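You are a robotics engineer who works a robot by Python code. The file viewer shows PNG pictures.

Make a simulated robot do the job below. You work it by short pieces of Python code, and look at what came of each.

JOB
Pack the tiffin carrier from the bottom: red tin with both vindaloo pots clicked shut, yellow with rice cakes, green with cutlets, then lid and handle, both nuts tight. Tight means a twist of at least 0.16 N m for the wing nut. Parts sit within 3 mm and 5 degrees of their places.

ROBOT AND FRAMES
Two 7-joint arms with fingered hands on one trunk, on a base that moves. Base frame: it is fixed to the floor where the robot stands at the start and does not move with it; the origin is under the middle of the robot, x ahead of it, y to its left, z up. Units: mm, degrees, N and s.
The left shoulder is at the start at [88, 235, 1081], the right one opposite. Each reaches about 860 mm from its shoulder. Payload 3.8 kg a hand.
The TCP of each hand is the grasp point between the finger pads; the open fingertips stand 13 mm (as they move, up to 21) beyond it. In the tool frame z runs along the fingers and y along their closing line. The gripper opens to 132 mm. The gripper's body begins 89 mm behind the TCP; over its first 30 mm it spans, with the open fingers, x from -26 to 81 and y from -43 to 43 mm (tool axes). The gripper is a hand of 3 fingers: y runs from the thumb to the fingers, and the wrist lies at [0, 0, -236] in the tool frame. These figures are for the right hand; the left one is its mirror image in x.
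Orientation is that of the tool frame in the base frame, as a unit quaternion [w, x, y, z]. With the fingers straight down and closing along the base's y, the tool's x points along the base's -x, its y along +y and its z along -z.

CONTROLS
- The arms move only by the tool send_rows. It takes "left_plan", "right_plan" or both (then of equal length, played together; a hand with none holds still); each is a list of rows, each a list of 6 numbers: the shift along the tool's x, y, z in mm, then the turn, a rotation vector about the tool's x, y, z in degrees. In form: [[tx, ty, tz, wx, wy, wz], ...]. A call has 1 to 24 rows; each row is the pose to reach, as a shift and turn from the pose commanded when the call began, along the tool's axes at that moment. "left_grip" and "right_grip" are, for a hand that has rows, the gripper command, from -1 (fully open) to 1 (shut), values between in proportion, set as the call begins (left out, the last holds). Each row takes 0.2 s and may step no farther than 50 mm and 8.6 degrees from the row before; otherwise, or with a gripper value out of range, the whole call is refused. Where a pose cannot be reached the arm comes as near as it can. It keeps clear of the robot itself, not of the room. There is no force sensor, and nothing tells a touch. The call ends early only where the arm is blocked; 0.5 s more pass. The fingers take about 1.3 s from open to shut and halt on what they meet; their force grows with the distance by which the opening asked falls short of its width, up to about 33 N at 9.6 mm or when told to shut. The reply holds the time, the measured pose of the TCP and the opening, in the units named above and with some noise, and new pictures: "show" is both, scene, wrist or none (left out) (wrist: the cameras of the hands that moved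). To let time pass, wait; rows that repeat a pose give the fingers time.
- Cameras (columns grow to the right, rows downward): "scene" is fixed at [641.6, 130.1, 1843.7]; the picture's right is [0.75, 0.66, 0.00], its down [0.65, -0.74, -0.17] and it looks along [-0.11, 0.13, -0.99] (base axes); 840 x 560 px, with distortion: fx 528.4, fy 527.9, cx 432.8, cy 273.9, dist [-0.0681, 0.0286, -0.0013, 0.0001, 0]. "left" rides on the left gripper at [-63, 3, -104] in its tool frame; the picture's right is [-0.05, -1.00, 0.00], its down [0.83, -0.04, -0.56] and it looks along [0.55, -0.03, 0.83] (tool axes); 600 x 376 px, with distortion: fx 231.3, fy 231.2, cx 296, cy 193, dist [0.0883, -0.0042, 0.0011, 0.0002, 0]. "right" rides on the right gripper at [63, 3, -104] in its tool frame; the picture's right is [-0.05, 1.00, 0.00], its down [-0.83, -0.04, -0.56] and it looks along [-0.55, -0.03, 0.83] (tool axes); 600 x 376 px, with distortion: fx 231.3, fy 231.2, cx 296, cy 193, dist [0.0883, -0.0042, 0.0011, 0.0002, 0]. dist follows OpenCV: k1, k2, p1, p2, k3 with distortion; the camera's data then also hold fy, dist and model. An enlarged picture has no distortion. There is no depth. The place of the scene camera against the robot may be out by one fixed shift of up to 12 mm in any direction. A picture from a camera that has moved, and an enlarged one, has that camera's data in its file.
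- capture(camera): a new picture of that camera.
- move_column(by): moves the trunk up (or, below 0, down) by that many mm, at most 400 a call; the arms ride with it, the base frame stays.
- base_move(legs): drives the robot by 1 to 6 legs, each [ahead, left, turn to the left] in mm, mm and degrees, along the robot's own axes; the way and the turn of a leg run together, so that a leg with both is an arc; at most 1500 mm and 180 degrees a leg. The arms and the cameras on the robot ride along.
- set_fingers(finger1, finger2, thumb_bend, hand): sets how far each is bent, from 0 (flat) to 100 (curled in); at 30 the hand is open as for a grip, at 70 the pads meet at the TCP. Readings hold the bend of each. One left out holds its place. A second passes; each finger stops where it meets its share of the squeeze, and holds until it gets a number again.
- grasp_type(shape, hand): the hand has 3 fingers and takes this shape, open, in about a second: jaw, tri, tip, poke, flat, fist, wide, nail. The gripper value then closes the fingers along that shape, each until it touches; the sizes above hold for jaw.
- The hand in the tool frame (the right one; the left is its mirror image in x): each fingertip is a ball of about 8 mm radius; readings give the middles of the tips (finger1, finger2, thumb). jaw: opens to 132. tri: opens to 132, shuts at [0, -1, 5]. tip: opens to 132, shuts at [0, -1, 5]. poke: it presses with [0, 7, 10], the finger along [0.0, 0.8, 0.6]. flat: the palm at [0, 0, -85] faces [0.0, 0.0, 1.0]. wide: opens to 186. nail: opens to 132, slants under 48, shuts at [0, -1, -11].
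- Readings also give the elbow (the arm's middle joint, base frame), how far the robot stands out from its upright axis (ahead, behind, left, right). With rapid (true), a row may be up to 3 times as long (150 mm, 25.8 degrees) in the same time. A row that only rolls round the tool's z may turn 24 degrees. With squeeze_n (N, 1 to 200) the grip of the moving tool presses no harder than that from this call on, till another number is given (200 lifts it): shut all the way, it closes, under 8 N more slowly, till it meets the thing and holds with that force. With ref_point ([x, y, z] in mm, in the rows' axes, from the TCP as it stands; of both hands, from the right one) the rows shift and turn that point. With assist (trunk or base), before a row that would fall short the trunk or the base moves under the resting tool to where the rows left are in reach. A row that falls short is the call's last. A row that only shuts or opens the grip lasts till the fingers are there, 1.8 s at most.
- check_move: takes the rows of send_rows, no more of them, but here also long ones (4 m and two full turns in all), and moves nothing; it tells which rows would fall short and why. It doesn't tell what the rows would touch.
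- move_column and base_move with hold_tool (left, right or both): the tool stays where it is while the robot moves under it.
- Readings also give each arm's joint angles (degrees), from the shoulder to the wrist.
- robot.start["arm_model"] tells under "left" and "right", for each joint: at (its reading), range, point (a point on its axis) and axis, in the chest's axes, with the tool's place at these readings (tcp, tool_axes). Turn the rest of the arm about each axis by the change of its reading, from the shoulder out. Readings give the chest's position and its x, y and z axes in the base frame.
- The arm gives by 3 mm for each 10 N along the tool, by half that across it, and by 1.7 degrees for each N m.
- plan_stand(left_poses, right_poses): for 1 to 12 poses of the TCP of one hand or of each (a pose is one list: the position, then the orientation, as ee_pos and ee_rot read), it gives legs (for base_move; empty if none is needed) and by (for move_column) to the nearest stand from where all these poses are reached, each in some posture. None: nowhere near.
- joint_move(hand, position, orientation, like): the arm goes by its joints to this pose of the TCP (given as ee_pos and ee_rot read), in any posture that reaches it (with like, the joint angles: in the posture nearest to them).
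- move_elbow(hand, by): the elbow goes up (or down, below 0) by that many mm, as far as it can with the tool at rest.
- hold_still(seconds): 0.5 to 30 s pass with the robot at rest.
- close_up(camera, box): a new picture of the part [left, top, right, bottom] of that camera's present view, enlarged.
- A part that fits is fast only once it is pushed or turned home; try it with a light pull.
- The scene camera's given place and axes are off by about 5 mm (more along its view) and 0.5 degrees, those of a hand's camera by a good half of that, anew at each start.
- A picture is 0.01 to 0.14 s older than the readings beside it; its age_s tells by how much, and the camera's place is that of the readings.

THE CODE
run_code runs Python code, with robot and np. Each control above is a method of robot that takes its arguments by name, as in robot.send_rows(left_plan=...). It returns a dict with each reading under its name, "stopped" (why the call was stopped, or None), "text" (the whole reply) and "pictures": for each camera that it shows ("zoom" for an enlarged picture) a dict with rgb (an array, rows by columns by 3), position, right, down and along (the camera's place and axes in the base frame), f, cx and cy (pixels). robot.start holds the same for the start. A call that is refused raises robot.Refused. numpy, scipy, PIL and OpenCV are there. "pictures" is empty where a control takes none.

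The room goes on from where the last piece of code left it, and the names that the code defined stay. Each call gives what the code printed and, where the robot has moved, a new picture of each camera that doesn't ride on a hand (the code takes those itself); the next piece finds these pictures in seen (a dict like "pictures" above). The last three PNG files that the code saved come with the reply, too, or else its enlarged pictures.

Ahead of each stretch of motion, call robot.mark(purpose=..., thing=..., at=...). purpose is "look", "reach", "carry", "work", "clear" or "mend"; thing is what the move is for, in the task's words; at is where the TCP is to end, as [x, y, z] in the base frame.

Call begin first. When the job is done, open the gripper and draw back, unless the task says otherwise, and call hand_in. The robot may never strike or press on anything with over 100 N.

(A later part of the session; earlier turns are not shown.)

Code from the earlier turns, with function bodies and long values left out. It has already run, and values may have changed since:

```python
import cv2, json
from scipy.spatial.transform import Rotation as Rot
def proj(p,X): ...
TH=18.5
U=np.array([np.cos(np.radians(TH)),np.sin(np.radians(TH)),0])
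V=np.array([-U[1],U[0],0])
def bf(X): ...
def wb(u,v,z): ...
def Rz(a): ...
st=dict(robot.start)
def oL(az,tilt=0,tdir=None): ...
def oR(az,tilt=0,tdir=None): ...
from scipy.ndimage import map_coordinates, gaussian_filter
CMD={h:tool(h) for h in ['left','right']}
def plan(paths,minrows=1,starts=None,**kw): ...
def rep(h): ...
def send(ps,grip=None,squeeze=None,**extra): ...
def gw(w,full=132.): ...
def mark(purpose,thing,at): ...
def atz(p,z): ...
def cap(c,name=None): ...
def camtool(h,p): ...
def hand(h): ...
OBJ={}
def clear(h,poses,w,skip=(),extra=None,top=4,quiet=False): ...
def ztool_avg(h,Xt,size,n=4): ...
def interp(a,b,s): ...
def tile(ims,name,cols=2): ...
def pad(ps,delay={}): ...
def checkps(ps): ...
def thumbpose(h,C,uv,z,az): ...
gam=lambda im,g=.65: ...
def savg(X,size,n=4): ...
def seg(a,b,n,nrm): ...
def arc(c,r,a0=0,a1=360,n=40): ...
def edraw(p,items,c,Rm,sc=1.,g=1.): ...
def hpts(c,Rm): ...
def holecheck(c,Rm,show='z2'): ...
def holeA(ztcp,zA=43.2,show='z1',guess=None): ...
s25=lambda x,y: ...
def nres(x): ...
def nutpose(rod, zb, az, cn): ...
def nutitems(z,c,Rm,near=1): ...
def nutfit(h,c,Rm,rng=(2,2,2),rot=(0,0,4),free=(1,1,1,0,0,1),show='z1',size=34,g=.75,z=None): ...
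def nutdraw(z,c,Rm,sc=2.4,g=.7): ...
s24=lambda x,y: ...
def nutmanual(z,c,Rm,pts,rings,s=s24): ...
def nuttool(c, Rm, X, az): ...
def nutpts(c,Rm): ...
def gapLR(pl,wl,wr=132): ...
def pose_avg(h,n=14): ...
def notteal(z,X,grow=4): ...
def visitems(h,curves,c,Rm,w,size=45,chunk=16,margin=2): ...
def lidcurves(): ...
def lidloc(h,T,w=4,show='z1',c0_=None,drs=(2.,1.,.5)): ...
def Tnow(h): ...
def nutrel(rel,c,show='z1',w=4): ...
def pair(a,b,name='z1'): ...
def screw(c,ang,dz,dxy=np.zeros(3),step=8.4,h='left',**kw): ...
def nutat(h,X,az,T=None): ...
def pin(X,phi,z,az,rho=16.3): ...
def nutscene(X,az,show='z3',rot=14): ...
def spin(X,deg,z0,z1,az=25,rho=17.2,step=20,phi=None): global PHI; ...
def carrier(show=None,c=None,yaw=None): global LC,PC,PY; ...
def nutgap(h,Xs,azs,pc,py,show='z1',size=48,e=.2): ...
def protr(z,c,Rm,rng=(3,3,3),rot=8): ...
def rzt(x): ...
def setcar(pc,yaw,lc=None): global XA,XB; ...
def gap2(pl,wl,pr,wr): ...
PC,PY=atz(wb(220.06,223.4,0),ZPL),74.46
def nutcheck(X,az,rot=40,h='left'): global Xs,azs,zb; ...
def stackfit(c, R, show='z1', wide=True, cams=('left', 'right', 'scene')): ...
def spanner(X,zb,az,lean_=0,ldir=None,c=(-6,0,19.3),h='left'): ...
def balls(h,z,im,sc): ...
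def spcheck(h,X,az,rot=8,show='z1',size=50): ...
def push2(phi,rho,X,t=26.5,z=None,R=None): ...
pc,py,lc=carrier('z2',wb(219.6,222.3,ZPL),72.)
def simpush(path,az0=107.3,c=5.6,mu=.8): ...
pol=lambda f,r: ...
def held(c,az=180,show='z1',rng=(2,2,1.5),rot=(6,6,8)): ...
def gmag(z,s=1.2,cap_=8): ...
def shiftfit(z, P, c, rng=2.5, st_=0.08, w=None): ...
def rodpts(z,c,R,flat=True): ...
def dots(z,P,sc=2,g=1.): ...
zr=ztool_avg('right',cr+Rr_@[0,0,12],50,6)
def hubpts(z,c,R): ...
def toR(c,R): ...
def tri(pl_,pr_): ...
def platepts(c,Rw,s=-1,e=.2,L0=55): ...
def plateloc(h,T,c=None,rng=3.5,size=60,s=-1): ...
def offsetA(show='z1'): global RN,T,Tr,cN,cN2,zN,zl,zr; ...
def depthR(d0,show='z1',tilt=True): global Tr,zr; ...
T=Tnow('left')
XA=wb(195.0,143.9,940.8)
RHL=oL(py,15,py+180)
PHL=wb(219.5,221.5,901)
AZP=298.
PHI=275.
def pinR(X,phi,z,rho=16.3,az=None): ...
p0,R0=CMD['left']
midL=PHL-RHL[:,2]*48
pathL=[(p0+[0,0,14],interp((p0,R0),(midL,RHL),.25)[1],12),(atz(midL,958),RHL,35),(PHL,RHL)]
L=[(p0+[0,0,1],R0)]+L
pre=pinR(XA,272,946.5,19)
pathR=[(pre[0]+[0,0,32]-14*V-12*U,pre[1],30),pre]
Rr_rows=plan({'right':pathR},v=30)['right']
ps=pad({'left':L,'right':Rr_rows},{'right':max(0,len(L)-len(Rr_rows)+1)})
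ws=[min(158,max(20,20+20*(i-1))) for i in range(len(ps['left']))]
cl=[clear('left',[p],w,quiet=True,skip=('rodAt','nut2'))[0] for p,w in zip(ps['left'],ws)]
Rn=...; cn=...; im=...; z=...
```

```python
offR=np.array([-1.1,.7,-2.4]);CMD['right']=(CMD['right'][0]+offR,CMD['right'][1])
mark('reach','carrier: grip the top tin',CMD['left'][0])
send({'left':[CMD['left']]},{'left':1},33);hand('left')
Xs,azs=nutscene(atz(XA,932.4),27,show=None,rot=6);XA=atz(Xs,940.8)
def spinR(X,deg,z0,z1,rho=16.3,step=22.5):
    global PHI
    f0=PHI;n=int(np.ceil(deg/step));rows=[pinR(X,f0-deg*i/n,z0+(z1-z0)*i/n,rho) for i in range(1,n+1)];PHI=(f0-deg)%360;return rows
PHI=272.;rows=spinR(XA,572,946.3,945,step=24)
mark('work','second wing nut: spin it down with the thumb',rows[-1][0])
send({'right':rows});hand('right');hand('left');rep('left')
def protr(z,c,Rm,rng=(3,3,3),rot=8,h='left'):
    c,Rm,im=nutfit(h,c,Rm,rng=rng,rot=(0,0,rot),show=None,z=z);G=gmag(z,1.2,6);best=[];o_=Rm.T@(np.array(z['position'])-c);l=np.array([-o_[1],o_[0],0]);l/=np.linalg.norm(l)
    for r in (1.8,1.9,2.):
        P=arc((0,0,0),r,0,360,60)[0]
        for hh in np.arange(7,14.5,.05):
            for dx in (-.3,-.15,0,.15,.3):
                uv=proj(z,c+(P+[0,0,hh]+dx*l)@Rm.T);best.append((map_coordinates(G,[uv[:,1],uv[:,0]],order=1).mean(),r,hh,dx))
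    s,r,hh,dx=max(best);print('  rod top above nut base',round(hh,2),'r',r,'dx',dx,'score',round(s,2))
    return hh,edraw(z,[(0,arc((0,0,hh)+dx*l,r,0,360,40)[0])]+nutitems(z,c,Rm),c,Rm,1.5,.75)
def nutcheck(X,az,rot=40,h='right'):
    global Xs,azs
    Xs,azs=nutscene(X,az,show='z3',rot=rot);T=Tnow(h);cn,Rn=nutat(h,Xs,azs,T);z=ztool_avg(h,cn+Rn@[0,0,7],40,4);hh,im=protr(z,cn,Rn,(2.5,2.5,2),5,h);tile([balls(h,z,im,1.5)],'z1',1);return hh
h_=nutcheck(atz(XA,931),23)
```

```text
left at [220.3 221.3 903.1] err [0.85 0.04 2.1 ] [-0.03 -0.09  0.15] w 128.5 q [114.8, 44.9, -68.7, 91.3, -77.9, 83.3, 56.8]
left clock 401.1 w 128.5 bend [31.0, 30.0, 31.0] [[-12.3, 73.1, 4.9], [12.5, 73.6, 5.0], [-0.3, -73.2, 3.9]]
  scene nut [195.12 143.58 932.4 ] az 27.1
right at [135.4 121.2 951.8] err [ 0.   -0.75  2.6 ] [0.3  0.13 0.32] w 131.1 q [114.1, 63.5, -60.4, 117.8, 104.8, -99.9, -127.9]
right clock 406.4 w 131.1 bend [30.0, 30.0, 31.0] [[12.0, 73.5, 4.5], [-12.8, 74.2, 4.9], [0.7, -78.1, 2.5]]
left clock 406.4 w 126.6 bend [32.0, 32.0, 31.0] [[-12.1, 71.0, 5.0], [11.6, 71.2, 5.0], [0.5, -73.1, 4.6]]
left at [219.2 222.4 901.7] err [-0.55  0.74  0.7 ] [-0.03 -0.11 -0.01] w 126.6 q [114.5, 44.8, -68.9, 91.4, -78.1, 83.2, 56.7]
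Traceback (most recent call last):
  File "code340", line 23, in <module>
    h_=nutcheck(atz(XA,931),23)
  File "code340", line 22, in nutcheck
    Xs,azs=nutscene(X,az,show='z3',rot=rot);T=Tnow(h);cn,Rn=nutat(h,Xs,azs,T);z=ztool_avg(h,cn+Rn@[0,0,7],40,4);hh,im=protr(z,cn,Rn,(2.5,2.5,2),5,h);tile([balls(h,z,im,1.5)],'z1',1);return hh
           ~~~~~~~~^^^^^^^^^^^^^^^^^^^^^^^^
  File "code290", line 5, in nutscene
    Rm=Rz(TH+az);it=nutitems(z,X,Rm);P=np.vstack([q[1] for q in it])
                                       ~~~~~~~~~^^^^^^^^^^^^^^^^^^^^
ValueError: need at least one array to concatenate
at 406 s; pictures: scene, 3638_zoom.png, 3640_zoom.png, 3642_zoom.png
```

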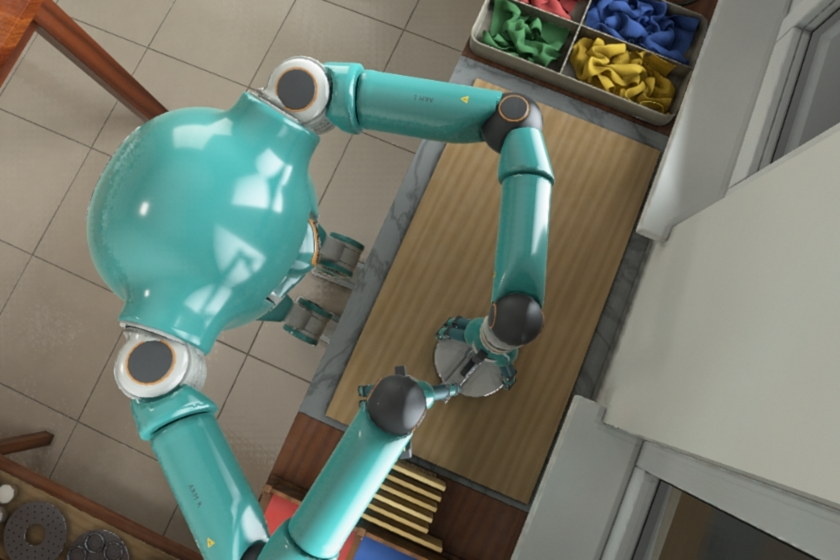

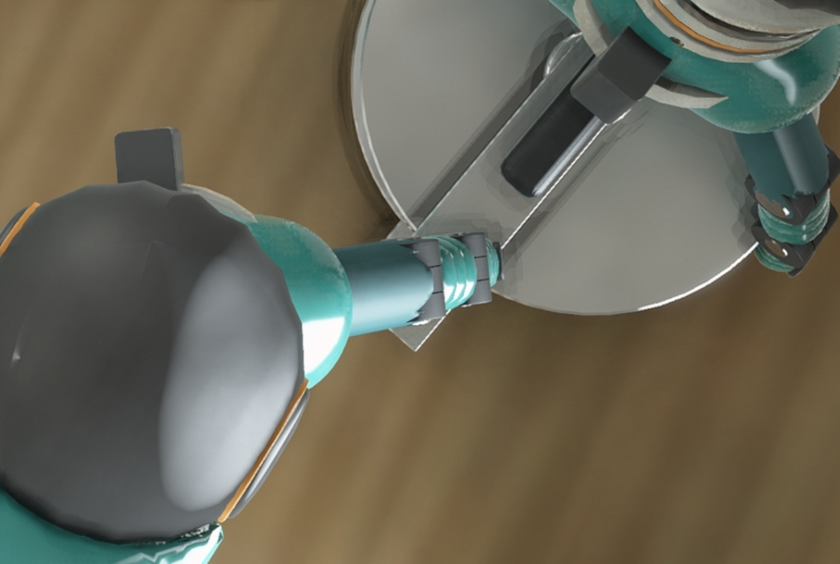

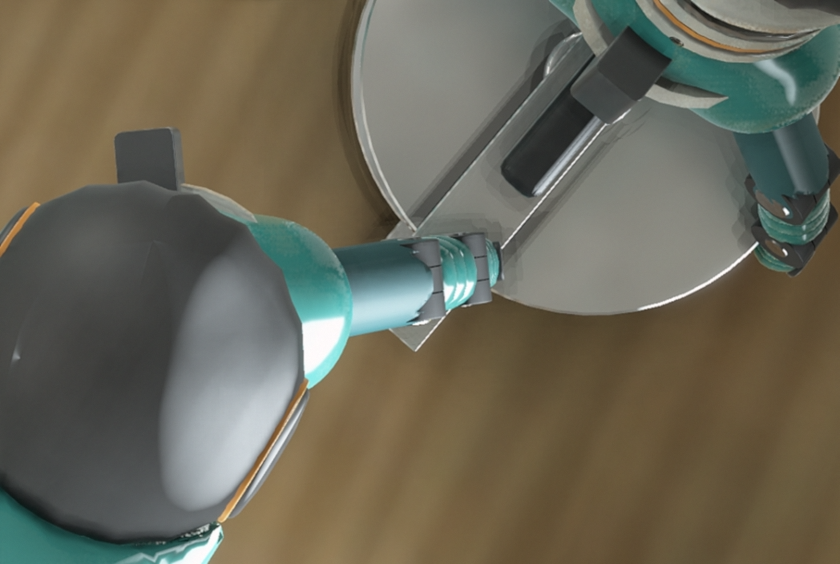

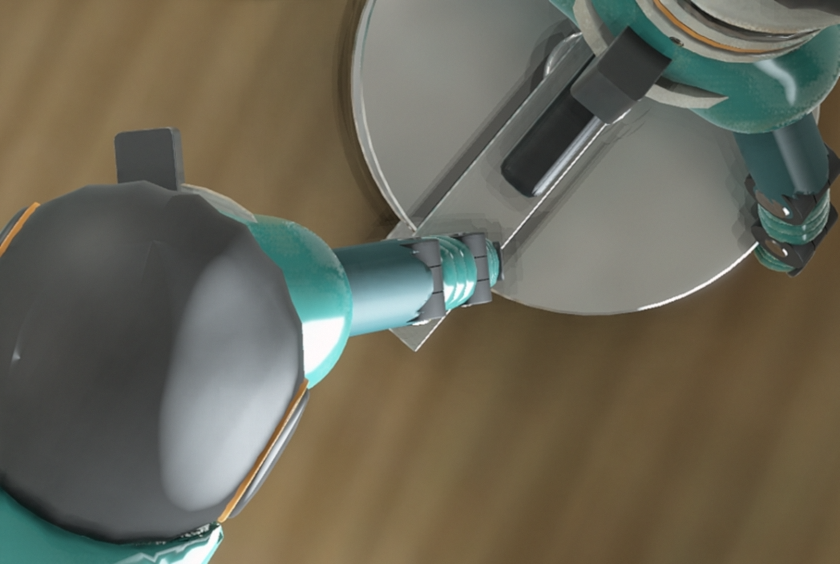

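```python
def nutcheck(X,az,rot=40,h='right'):
    global cn,Rn,azs,Xs
    T=Tnow(h);cn,Rn=nutat(h,X,az,T);z=ztool_avg(h,cn+Rn@[0,0,7],46,4);cn,Rn,im=nutfit(h,cn,Rn,rng=(4,4,2),rot=(0,0,rot),show=None,z=z);hh,im=protr(z,cn,Rn,(1.,1.,1),4,h);tile([balls(h,z,im,1.5)],'z1',1)
    Rw=T[1]@Rn;azs=(np.degrees(np.arctan2(Rw[1,0],Rw[0,0]))-TH)%180;Xs=T[0]+T[1]@cn;b=T[1]@(np.array(st[h+'_fingertips'][2])-cn)
    print('  nut',bf(Xs),'az',round(azs,1),'| ball phi',round(np.degrees(np.arctan2(b@V,b@U))%360),'rho',round(np.hypot(b[0],b[1]),1),'h',round(b[2],1),'| pose-cmd',(T[0]-CMD[h][0]).round(1));return hh
h_=nutcheck(atz(XA,931),23)
```

```text
nut in tool [  8.62 -61.56  18.99] up [-0.004, -0.002, -1.0] x az -83.1 | board [194.03 143.25 930.21] az 21.1 up [-0.0, 0.004, 1.0] score 2.72
  nut in tool [  9.07 -61.2   18.11] up [-0.004, -0.002, -1.0] x az -83.2 | board [193.92 142.69 931.09] az 21.2 up [-0.0, 0.004, 1.0] score 2.74
  rod top above nut base 10.15 r 2.0 dx 0.3 score 2.45
  nut [194.13 142.4  933.07] az 21.3 | ball phi 54 rho 18.3 h 16.5 | pose-cmd [ 0.6 -1.1  2.8]
at 406 s; pictures: z1.png
```

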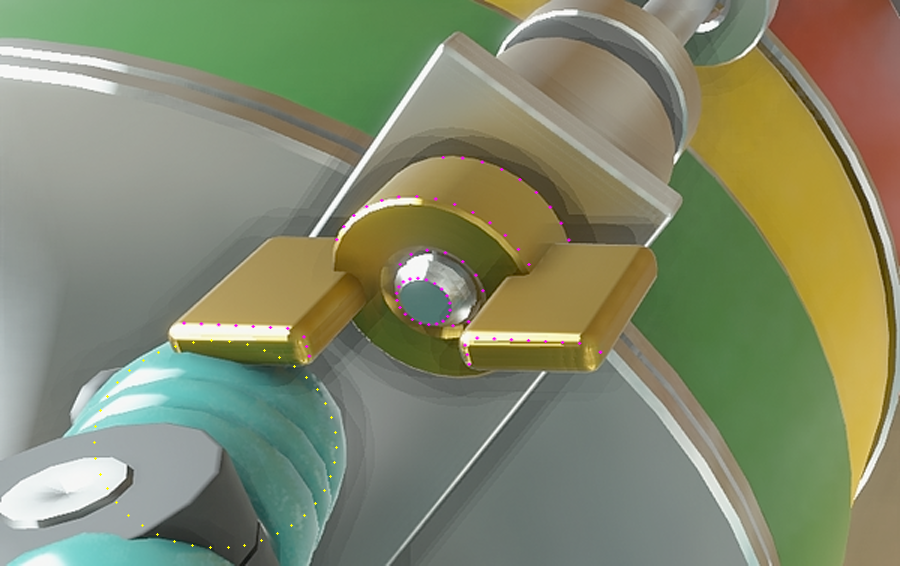

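```python
CMD['right']=(CMD['right'][0]+np.array([.8,-.8,2.2]),CMD['right'][1])
XA=wb(194.8,143.4,940.8);rows=spinR(XA,650,944.6,943.2,step=22.5)
mark('work','second wing nut: spin it down with the thumb',rows[-1][0])
send({'right':rows});hand('right');hand('left');rep('left')
h_=nutcheck(atz(XA,929.3),92)
```

```text
right at [116.8 119.5 947.1] err [ 0.29 -0.62 -0.3 ] [ 0.04  0.11 -0.29] w 131.4 q [114.5, 64.8, -60.6, 122.2, 105.9, -98.8, -124.2]
right clock 413.1 w 131.4 bend [30.0, 30.0, 30.0] [[12.0, 73.5, 4.5], [-12.8, 74.2, 4.9], [-0.4, -73.1, 5.3]]
left clock 413.1 w 126.8 bend [32.0, 32.0, 31.0] [[-12.1, 71.0, 5.0], [11.6, 71.2, 5.0], [0.0, -75.3, 4.7]]
left at [219.  222.  901.9] err [-0.65  0.34  0.9 ] [ 0.14 -0.12 -0.09] w 126.8 q [114.7, 44.9, -68.8, 91.3, -78.0, 83.4, 56.6]
  nut in tool [ 17.62 -78.43  13.46] up [-0.001, 0.0, -1.0] x az -160.4 | board [194.2  141.41 933.94] az 98.4 up [-0.001, 0.001, 1.0] score 2.54
  nut in tool [ 18.67 -76.54  10.55] up [-0.001, 0.0, -1.0] x az -159.2 | board [193.03 139.59 936.85] az 97.2 up [-0.001, 0.001, 1.0] score 2.51
  rod top above nut base 10.95 r 1.9 dx -0.3 score 2.45
  nut [193.75 140.21 933.01] az 98.1 | ball phi 134 rho 18.8 h 8.2 | pose-cmd [-0.2 -1.  -0.9]
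at 413 s; pictures: scene, z1.png
```

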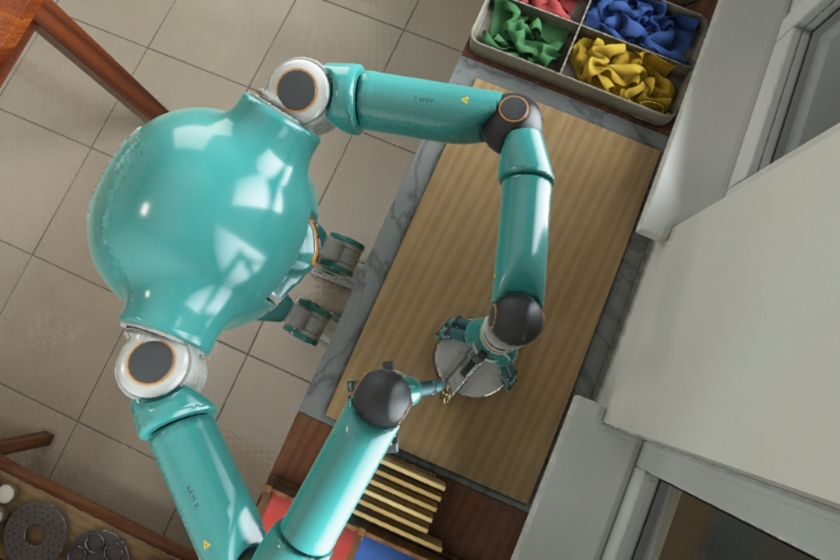

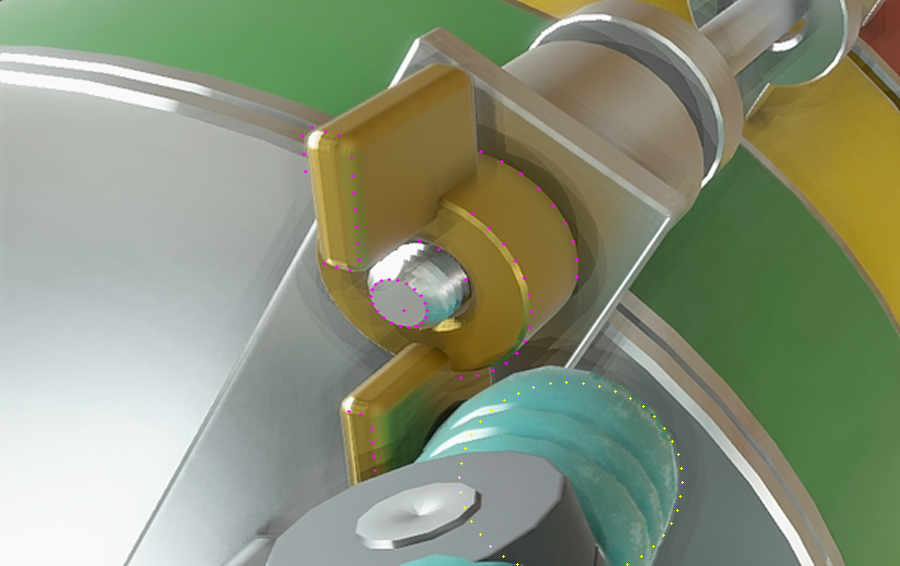

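```python
Xs,azs=nutscene(atz(XA,929.3),96,show='z3',rot=12)
def protr2(h,X,az,size=40):
    T=Tnow(h);cn,Rn=nutat(h,X,az,T);z=ztool_avg(h,cn+Rn@[0,0,7],size,5);it=nutitems(z,cn,Rn);P=cn+np.vstack([q[1] for q in it])@Rn.T;sh,s0=shiftfit(z,P,cn,2.5,.06);cn=cn+sh
    G=gmag(z,1.2,6);best=[];o_=Rn.T@(np.array(z['position'])-cn);l=np.array([-o_[1],o_[0],0]);l/=np.linalg.norm(l)
    for r in (1.8,1.9,2.):
        Q=arc((0,0,0),r,0,360,60)[0]
        for hh in np.arange(7,14.5,.05):
            for dx in (-.45,-.3,-.15,0,.15,.3,.45):
                uv=proj(z,cn+(Q+[0,0,hh]+dx*l)@Rn.T);best.append((map_coordinates(G,[uv[:,1],uv[:,0]],order=1).mean(),r,hh,dx))
    s,r,hh,dx=max(best);print('  shift',(Rz(-TH)@T[1]@sh).round(2),round(s0,2),'rod top above nut base',round(hh,2),'dx',dx,round(s,2))
    tile([dots(z,np.vstack([P+sh,cn+(arc((0,0,hh),r,0,360,24)[0]+dx*l)@Rn.T]),2,.85)],'z1',1);return hh
h_=protr2('right',Xs,azs)
```

```text
scene nut [195.07 142.99 929.3 ] az 97.8
  shift [ 0.02 -0.27 -0.17] 2.44 rod top above nut base 12.05 dx 0 2.45
at 413 s; pictures: z3.png, z1.png
```

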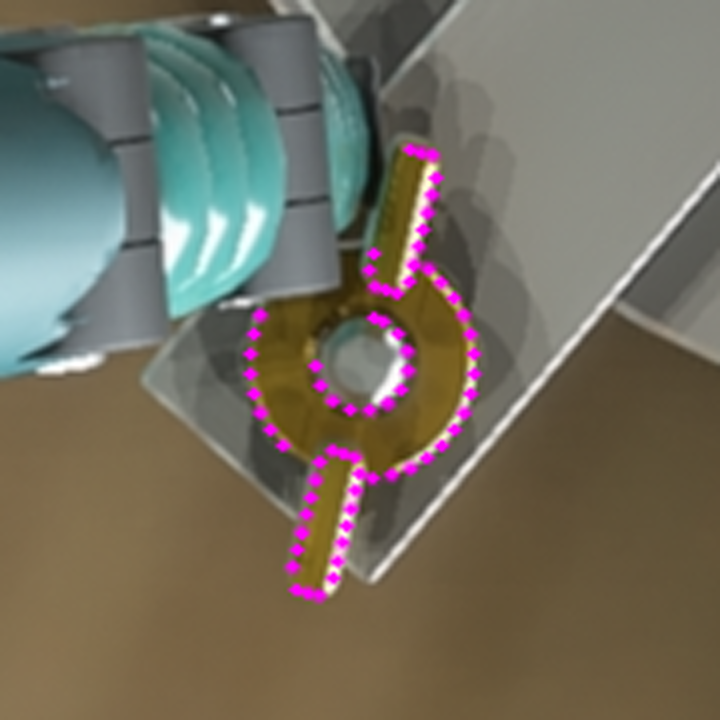

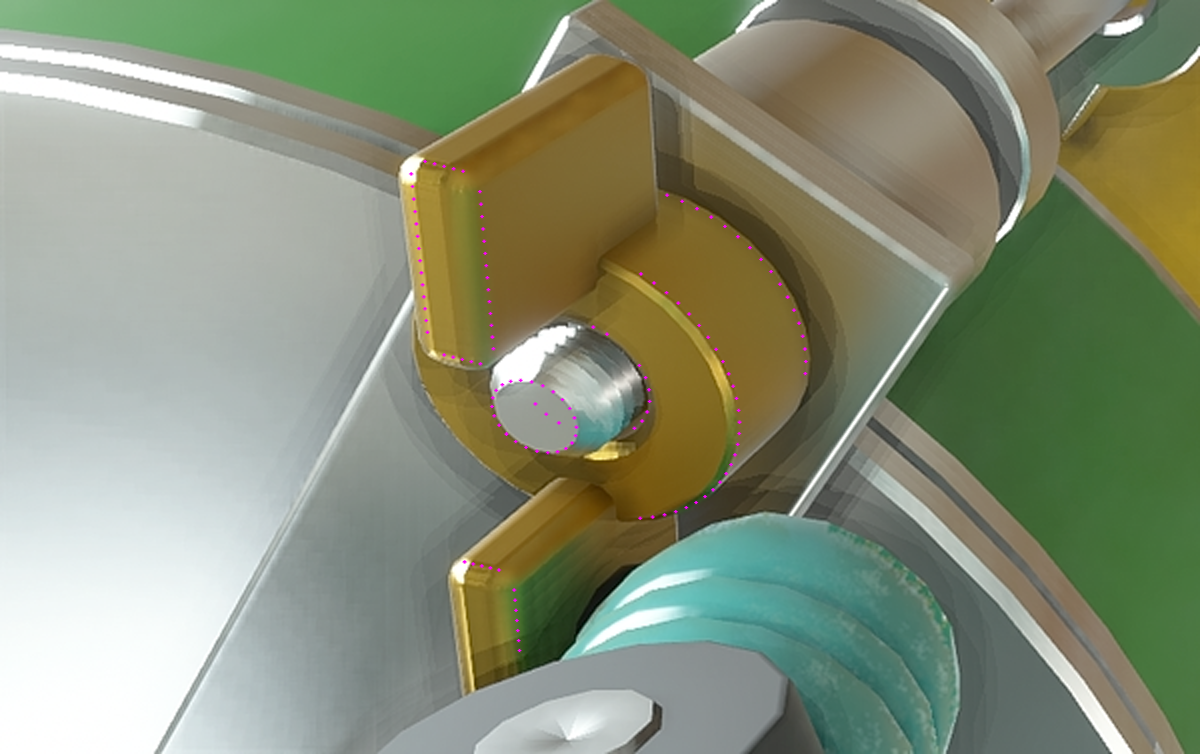

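```python
XA=wb(195.0,143.2,940.8);rows=spinR(XA,55,943.4,943.6,step=11)
send({'right':rows});hand('right');rep('left')
Tc=camtool('right',cap('right'));print('yaw err',np.degrees(Rot.from_matrix(Tc[1]@CMD['right'][1].T).as_rotvec()).round(2))
T=Tnow('right');cn,Rn=nutat('right',atz(XA,929.1),42,T);z=ztool_avg('right',cn+Rn@[0,0,7],46,4);cn,Rn,im=nutfit('right',cn,Rn,rng=(3,3,.3),rot=(0,0,25),free=(1,1,0,0,0,1),show=None,z=z);tile([balls('right',z,im,1.5)],'z1',1)
b=T[1]@(np.array(st['right_fingertips'][2])-cn);print('ball phi',np.degrees(np.arctan2(b@V,b@U)),np.hypot(b[0],b[1]),b[2],'nut',bf(T[0]+T[1]@cn))
```

```text
right at [131.7 124.7 948. ] err [-0.36  1.45  0.2 ] [0.19 0.17 0.22] w 130.7 q [114.6, 63.3, -60.9, 118.8, 104.9, -99.3, -126.6]
right clock 414.9 w 130.7 bend [30.0, 30.0, 31.0] [[12.0, 73.5, 4.5], [-12.8, 74.2, 4.9], [-0.1, -75.2, 3.3]]
left at [219.  222.  901.9] err [-0.65  0.34  0.9 ] [-0.03 -0.11 -0.01] w 126.8 q [114.8, 44.9, -68.8, 91.3, -78.0, 83.3, 56.7]
yaw err [0.15 0.01 0.17]
  nut in tool [ 13.48 -65.32  19.03] up [-0.003, -0.001, -1.0] x az -104.9 | board [195.58 141.97 928.77] az 42.9 up [-0.001, 0.003, 1.0] score 2.74
ball phi 82.10299261244761 16.747652108145516 15.783828719591536 nut [194.9  143.5  929.46]
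at 415 s; pictures: scene, z1.png
```

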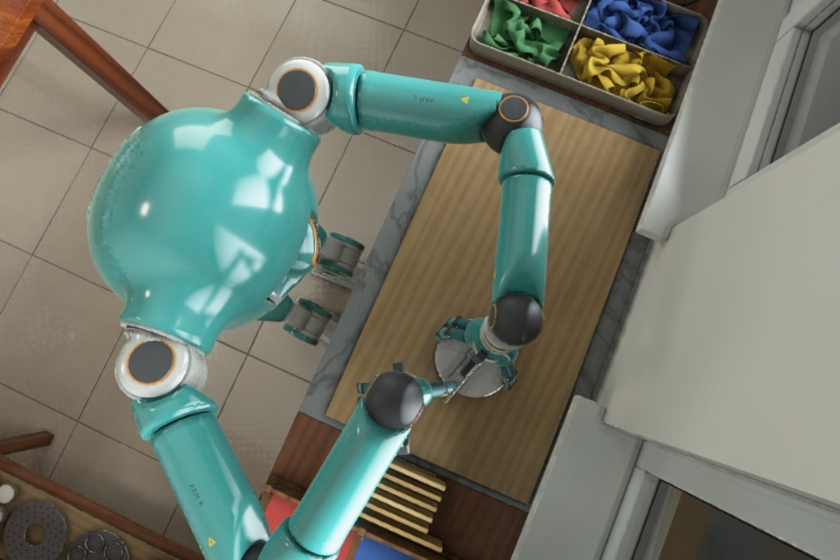

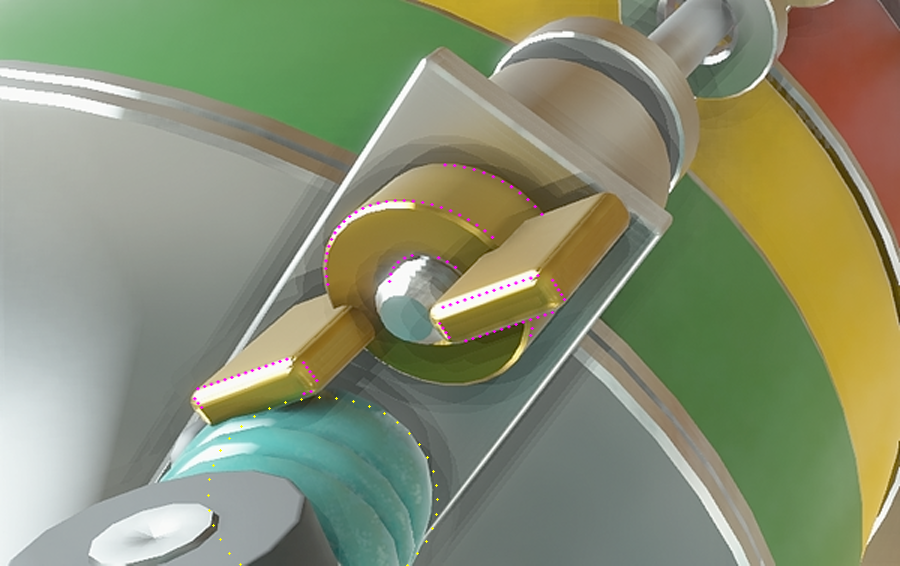

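```python
print('clock',st['clock'],'PHI',PHI,'right cmd',bf(CMD['right'][0]))
assert abs(PHI-75)<1 and st['clock']<416
rows=spinR(XA,63,943.2,942.8,step=10.5)
mark('work','second wing nut: spin it down to its seat',rows[-1][0])
send({'right':rows});hand('right');rep('left')
def pincheck(az,rot=25,zb=929.):
    global cn,Rn,azs
    Tc=camtool('right',cap('right'));print('rot err by camera',np.degrees(Rot.from_matrix(Tc[1]@CMD['right'][1].T).as_rotvec()).round(2))
    T=Tnow('right');cn,Rn=nutat('right',atz(XA,zb),az,T);z=ztool_avg('right',cn+Rn@[0,0,7],46,4);cn,Rn,im=nutfit('right',cn,Rn,rng=(3.5,3.5,.3),rot=(0,0,rot),free=(1,1,0,0,0,1),show=None,z=z);tile([balls('right',z,im,1.5)],'z1',1)
    Rw=T[1]@Rn;azs=(np.degrees(np.arctan2(Rw[1,0],Rw[0,0]))-TH)%180;b=T[1]@(np.array(st['right_fingertips'][2])-cn);print('ball phi',round(np.degrees(np.arctan2(b@V,b@U)),1),'rho',round(np.hypot(b[0],b[1]),1),'h',round(b[2],1),'nut',bf(T[0]+T[1]@cn),'az',round(azs,1))
pincheck(-12)
```

```text
clock 414.9 PHI 75.0 right cmd [131.58 123.21 947.8 ]
right at [144.  114.3 946.7] err [-0.4   3.55 -0.3 ] [ 0.21 -0.08  0.32] w 132.1 q [113.6, 64.6, -60.7, 117.0, 104.0, -99.6, -130.1]
right clock 416.6 w 132.1 bend [30.0, 30.0, 29.0] [[12.0, 73.5, 4.5], [-12.8, 74.2, 4.9], [0.2, -76.0, 3.9]]
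left at [219.  222.  901.9] err [-0.65  0.34  0.9 ] [-0.03 -0.11 -0.01] w 126.9 q [114.8, 44.9, -68.8, 91.3, -78.0, 83.3, 56.7]
rot err by camera [ 0.23 -0.06  0.33]
  nut in tool [ -2.36 -59.09  18.36] up [-0.002, -0.004, -1.0] x az -46.3 | board [194.37 140.68 928.64] az -15.7 up [0.002, 0.003, 1.0] score 2.73
ball phi 19.6 rho 17.1 h 14.5 nut [194.63 143.9  928.73] az 164.6
at 417 s; pictures: scene, z1.png
```

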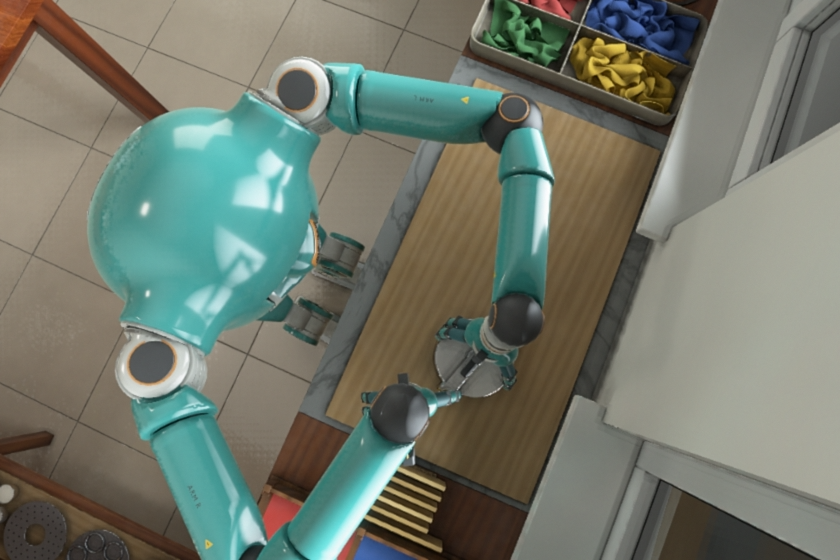

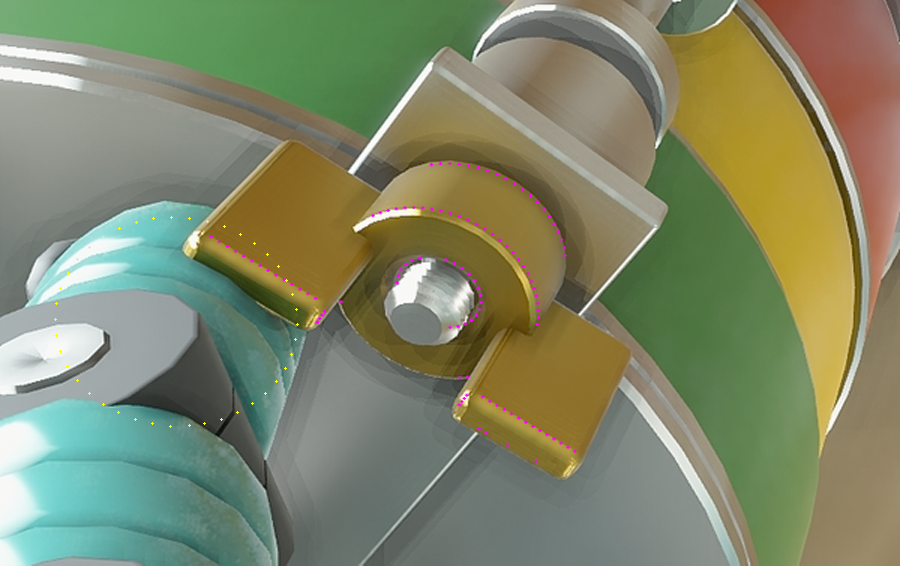

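```python
XA=wb(194.8,143.6,940.8);OBJ['nut2']=(XA,16,929,947,None);AZS=314.
p0,R0=CMD['right'];back=np.cos(np.radians(75))*U+np.sin(np.radians(75))*V
up=[(p0+back*b+[0,0,dz],R0) for b,dz in((2,3),(2.5,11),(2.5,19),(2,22))]
hov=spanner(XA,928.8+20,AZS,3,py,c=(-6,0,20),h='right');tgS=spanner(XA,928.8,AZS,3,py,c=(-6,0,20),h='right')
mv=[interp(up[-1],hov,s) for s in(0,.06,.22,.45,.7,.9,1)];mv=[(p+[0,0,3*np.sin(np.pi*i/6)],R) for i,(p,R) in enumerate(mv)]
for nm,wf in(('fast',lambda i:max(22,132-28*(i+1))),('slow',lambda i:max(22,132-18*i))):
    print(nm,[(k,round(float(v))) for k,v in [clear('right',[p],wf(i),quiet=True)[0] for i,p in enumerate(mv)]],[gap2(CMD['left'],136,p,wf(i)) for i,p in enumerate(mv)])
print('down',[round(float(clear('right',[interp(hov,tgS,s)],22,skip=('nut2','rodAt'),quiet=True)[0][1]),1) for s in(0,.5,1)])
ok=checkps({'right':up+mv+[tgS]+[spanner(XA,928.8,a,3,py,c=(-6,0,20),h='right') for a in(290,260,230,202)]})
if ok:
    mark('reach','second wing nut: fingers to its wings for tightening',tgS[0])
    send({'right':up});send({'right':mv},{'right':gw(22,186)},33);hand('right')
    T=Tnow('right');cn,Rn=nutat('right',atz(XA,928.8),164.6,T);z=ztool_avg('right',cn+Rn@[0,0,9],50,4);cn,Rn,im=nutfit('right',cn,Rn,rng=(3,3,.3),rot=(0,0,6),free=(1,1,0,0,0,1),show=None,z=z);tile([balls('right',z,im,1.5)],'z1',1);print('pose-cmd',T[0]-CMD['right'][0],'nut',bf(T[0]+T[1]@cn))
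```

```text
fast [('nut2', 9), ('nut2', 11), ('nut2', 12), ('nut2', 12), ('nut2', 12), ('nut2', 11), ('nut2', 9)] [55, 53, 49, 42, 33, 28, 26]
slow [('nut2', 9), ('nut2', 11), ('nut2', 12), ('nut2', 13), ('nut2', 13), ('bar0', 12), ('nut2', 9)] [54, 52, 45, 36, 29, 26, 26]
down [12.1, 11.4, 9.7]
16 rows; every row is in reach
right at [143.3 113.7 968.5] err [-0.78  0.75 -0.5 ] [ 0.26  0.02 -0.04] w 132.1 q [117.0, 64.9, -60.8, 115.5, 106.9, -101.0, -130.0]
right at [200.3 141.2 967.1] err [ 0.63  2.46 -1.54] [-0.19 -0.15  0.06] w 21.8 q [116.0, 57.8, -60.3, 102.9, 101.6, -101.1, -152.5]
right clock 421.7 w 21.8 bend [63.0, 64.0, 63.0] [[11.5, 19.0, 4.7], [-12.5, 18.6, 4.8], [-0.2, -19.6, 4.3]]
  nut in tool [-4.68  2.38 38.62] up [-0.021, -0.045, -0.999] x az 151.3 | board [194.54 142.69 930.09] az -197.3 up [0.002, -0.003, 1.0] score 2.73
pose-cmd [ 0.    1.51 -1.57] nut [195.08 144.   928.5 ]
at 422 s; pictures: scene, z1.png
```

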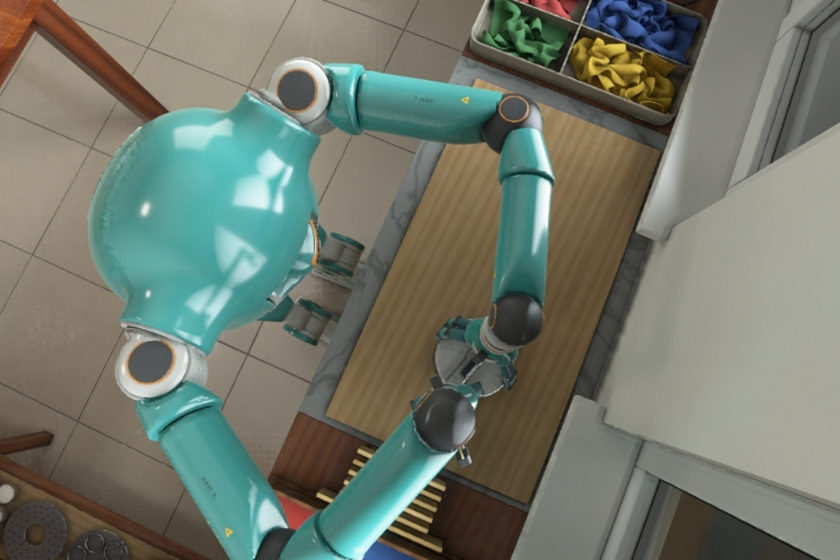

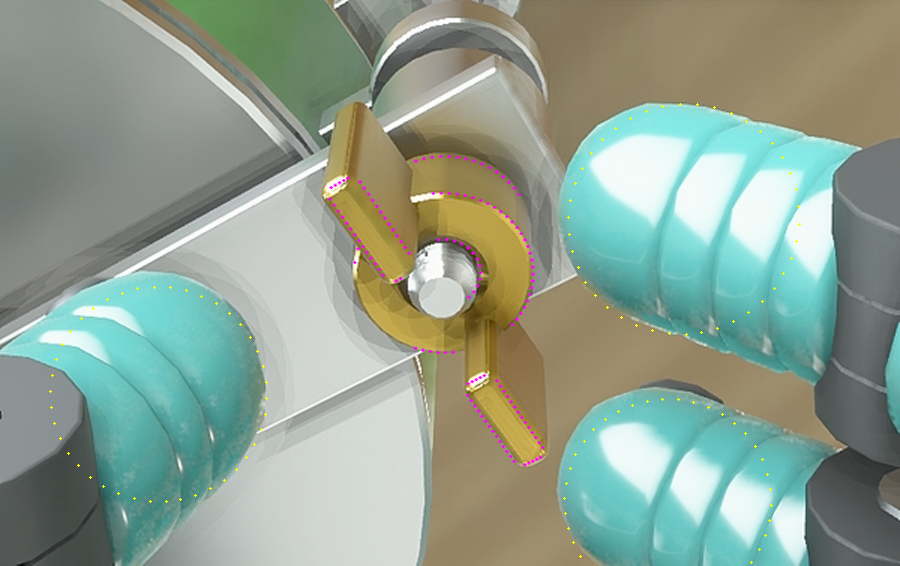

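```python
p0,R0=CMD['right'];Xc=p0+R0@cn+np.array([0,.4,-.4]);tgS=spanner(Xc,Xc[2],AZS,3,py,c=(-6,0,20),h='right')
L=[(interp((p0,R0),tgS,s)[0]*[1,1,0]+[0,0,interp((p0,R0),tgS,sz)[0][2]],tgS[1]) for s,sz in((.6,.15),(1,.45),(1,.75),(1,.93),(1,1))]
send({'right':L});hand('right')
cn,Rn,a=spcheck('right',atz(XA,928.8),163,rot=6);print('pose-cmd',Tnow('right')[0]-CMD['right'][0])
```

```text
right at [199.9 139.  949. ] err [ 0.89  0.8  -0.53] [-0.11 -0.29  0.06] w 21.8 q [114.0, 58.0, -60.8, 104.3, 99.9, -99.6, -152.4]
right clock 422.9 w 21.8 bend [63.0, 64.0, 63.0] [[11.5, 19.0, 4.7], [-12.5, 18.6, 4.8], [-0.2, -19.6, 4.3]]
  nut in tool [-5.36  0.56 20.09] up [-0.02, -0.047, -0.999] x az 148.1 | board [194.95 143.   929.58] az -194.1 up [0.004, -0.003, 1.0] score 2.78
  nut [195.91 143.2  929.41] az 166.0 | yaw error cam 0.155 reading 0.06
pose-cmd [ 0.75  0.54 -0.14]
at 423 s; pictures: scene, z1.png
```

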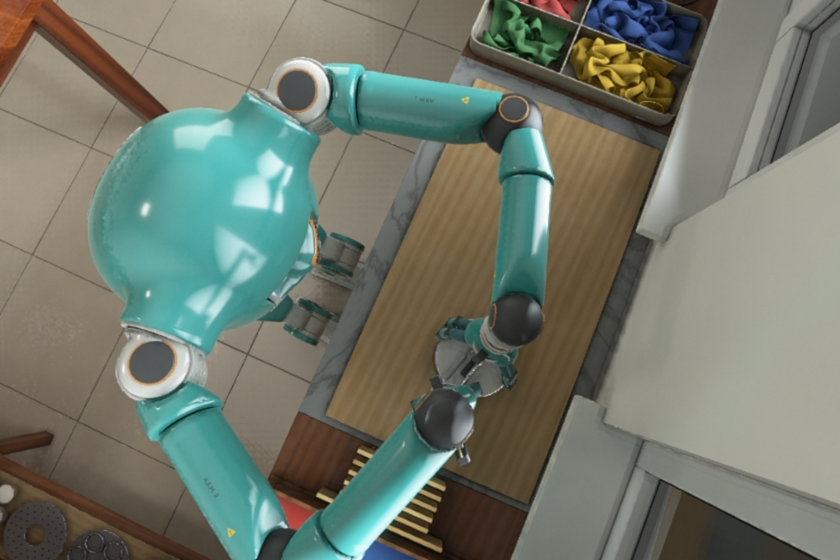

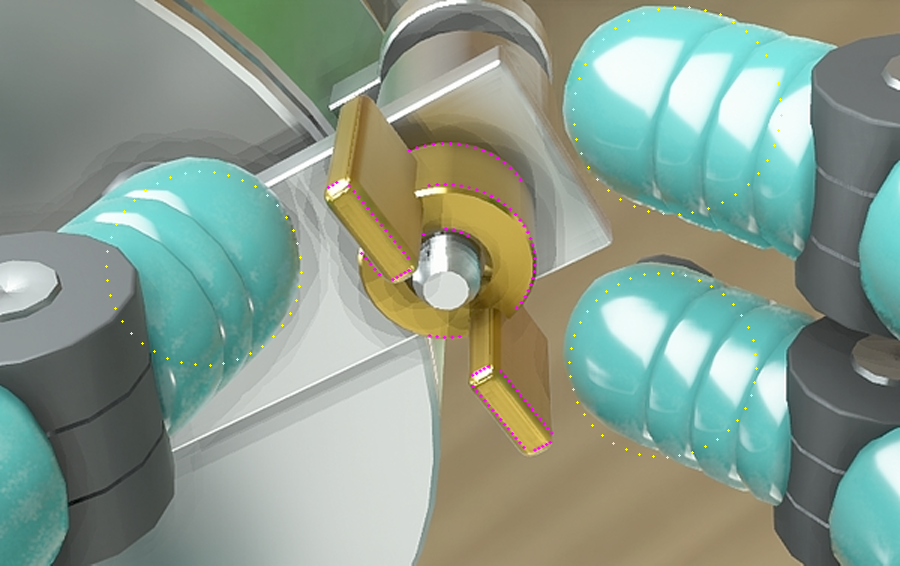

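```python
cS2=np.array([-5.5,.4,19.5]);rows=[CMD['right']]*2+screw(cS2,50,-.15,step=6.3,h='right')
print(min(gap2(CMD['left'],136,p,10) for p in rows))
mark('work','second wing nut: tighten',rows[-1][0])
send({'right':rows},{'right':1},33);hand('right');rep('left')
cn,Rn,a=spcheck('right',atz(XA,928.7),264+14,rot=18);print('pose-cmd',Tnow('right')[0]-CMD['right'][0])
```

```text
29
right at [197.6 132.  954.3] err [ 5.26 -3.85  4.92] [-0.66 -0.87  0.8 ] w 3.6 q [116.8, 59.1, -64.3, 106.5, 99.4, -98.6, -101.8]
right clock 425.8 w 3.6 bend [79.0, 63.0, 70.0] [[11.7, -9.9, -3.3], [-11.5, 17.7, 8.2], [0.3, -4.8, 0.6]]
left at [219.  220.8 900.9] err [-0.25 -0.86 -0.1 ] [ 0.05 -0.04 -1.32] w 126.9 q [114.5, 44.6, -68.8, 91.0, -77.9, 83.5, 55.2]
Traceback (most recent call last):
  File "code348", line 5, in <module>
    cn,Rn,a=spcheck('right',atz(XA,928.7),264+14,rot=18);print('pose-cmd',Tnow('right')[0]-CMD['right'][0])
            ~~~~~~~^^^^^^^^^^^^^^^^^^^^^^^^^^^^^^^^^^^^^
  File "code311", line 7, in spcheck
    T=Tnow(h);cn,Rn=nutat(h,X,az,T);z=ztool_avg(h,cn+Rn@[0,0,10],size,4);cn,Rn,im=nutfit(h,cn,Rn,rng=(3,3,1.2),rot=(0,0,rot),show=None,z=z);Rw=T[1]@Rn;Tc=camtool(h,cap(h))
                                                                                  ~~~~~~^^^^^^^^^^^^^^^^^^^^^^^^^^^^^^^^^^^^^^^^^^^^^^^^^^^
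  File "code266", line 20, in nutfit
    it=nutitems(z,c,Rm);P=np.vstack([q[1] for q in it]);mk=lambda x:(c+x[:3],Rm@Rot.from_rotvec(np.radians(x[3:])).as_matrix())
                          ~~~~~~~~~^^^^^^^^^^^^^^^^^^^^
ValueError: need at least one array to concatenate
at 426 s; pictures: scene, 3739_zoom.png, 3741_zoom.png, 3743_zoom.png
```

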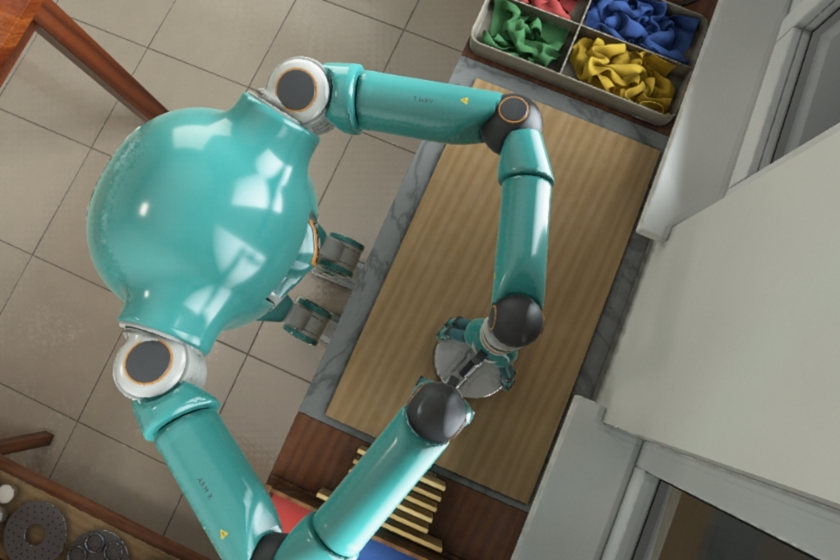

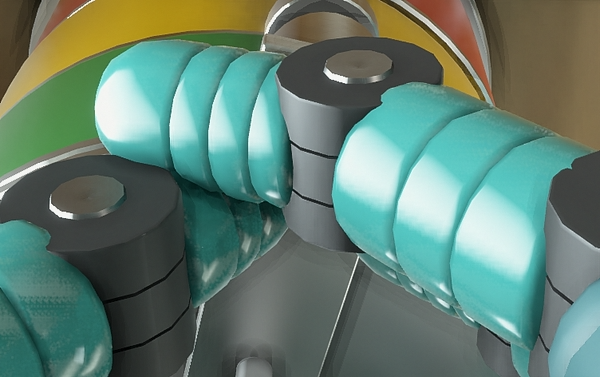

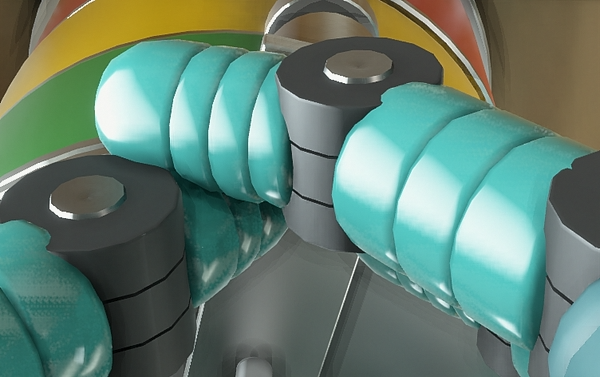

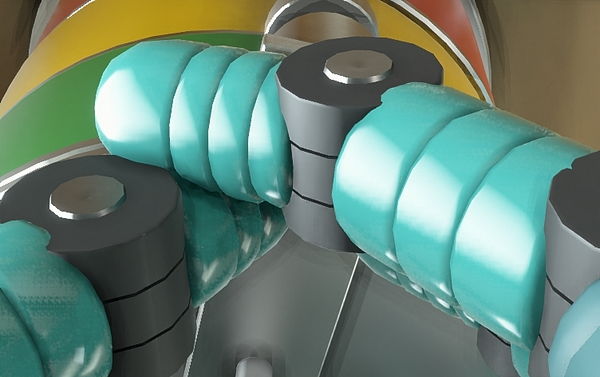

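```python
pr=cap('right');pl=cap('left');Tr=Tnow('right');T=Tnow('left')
for h in('right','left'): Tc=camtool(h,cap(h));print(h,'pos err',(Rz(-TH)@(Tc[0]-CMD[h][0])).round(1),'rot err',(Rz(-TH)@np.degrees(Rot.from_matrix(Tc[1]@CMD[h][1].T).as_rotvec())).round(2))
print([bf(Tr[0]+Tr[1]@np.array(t)).round(1).tolist() for t in st['right_fingertips']],'rod',bf(XA))
cl_,Rl_=nutat('left',atz(XA,936),0,T);zl=ztool_avg('left',cl_,80,4);zs=savg(atz(PC,915)-30*V,200,3)
f=lambda z,g=.8:cv2.resize(gam(z['rgb'],g),(900,564),interpolation=cv2.INTER_CUBIC)
tile([f(pr),f(pl),f(zl,.7),f(zs,.9)],'z1',2)
```

```text
right pos err [ 2.9 -3.6  5.7] rot err [-0.78 -0.59  0.76]
left pos err [-0.1  0.6  1.4] rot err [ 0.11 -0.07 -1.24]
[[205.8, 120.2, 958.4], [181.1, 145.9, 945.6], [202.0, 132.1, 954.3]] rod [194.8 143.6 940.8]
at 426 s; pictures: z1.png
```

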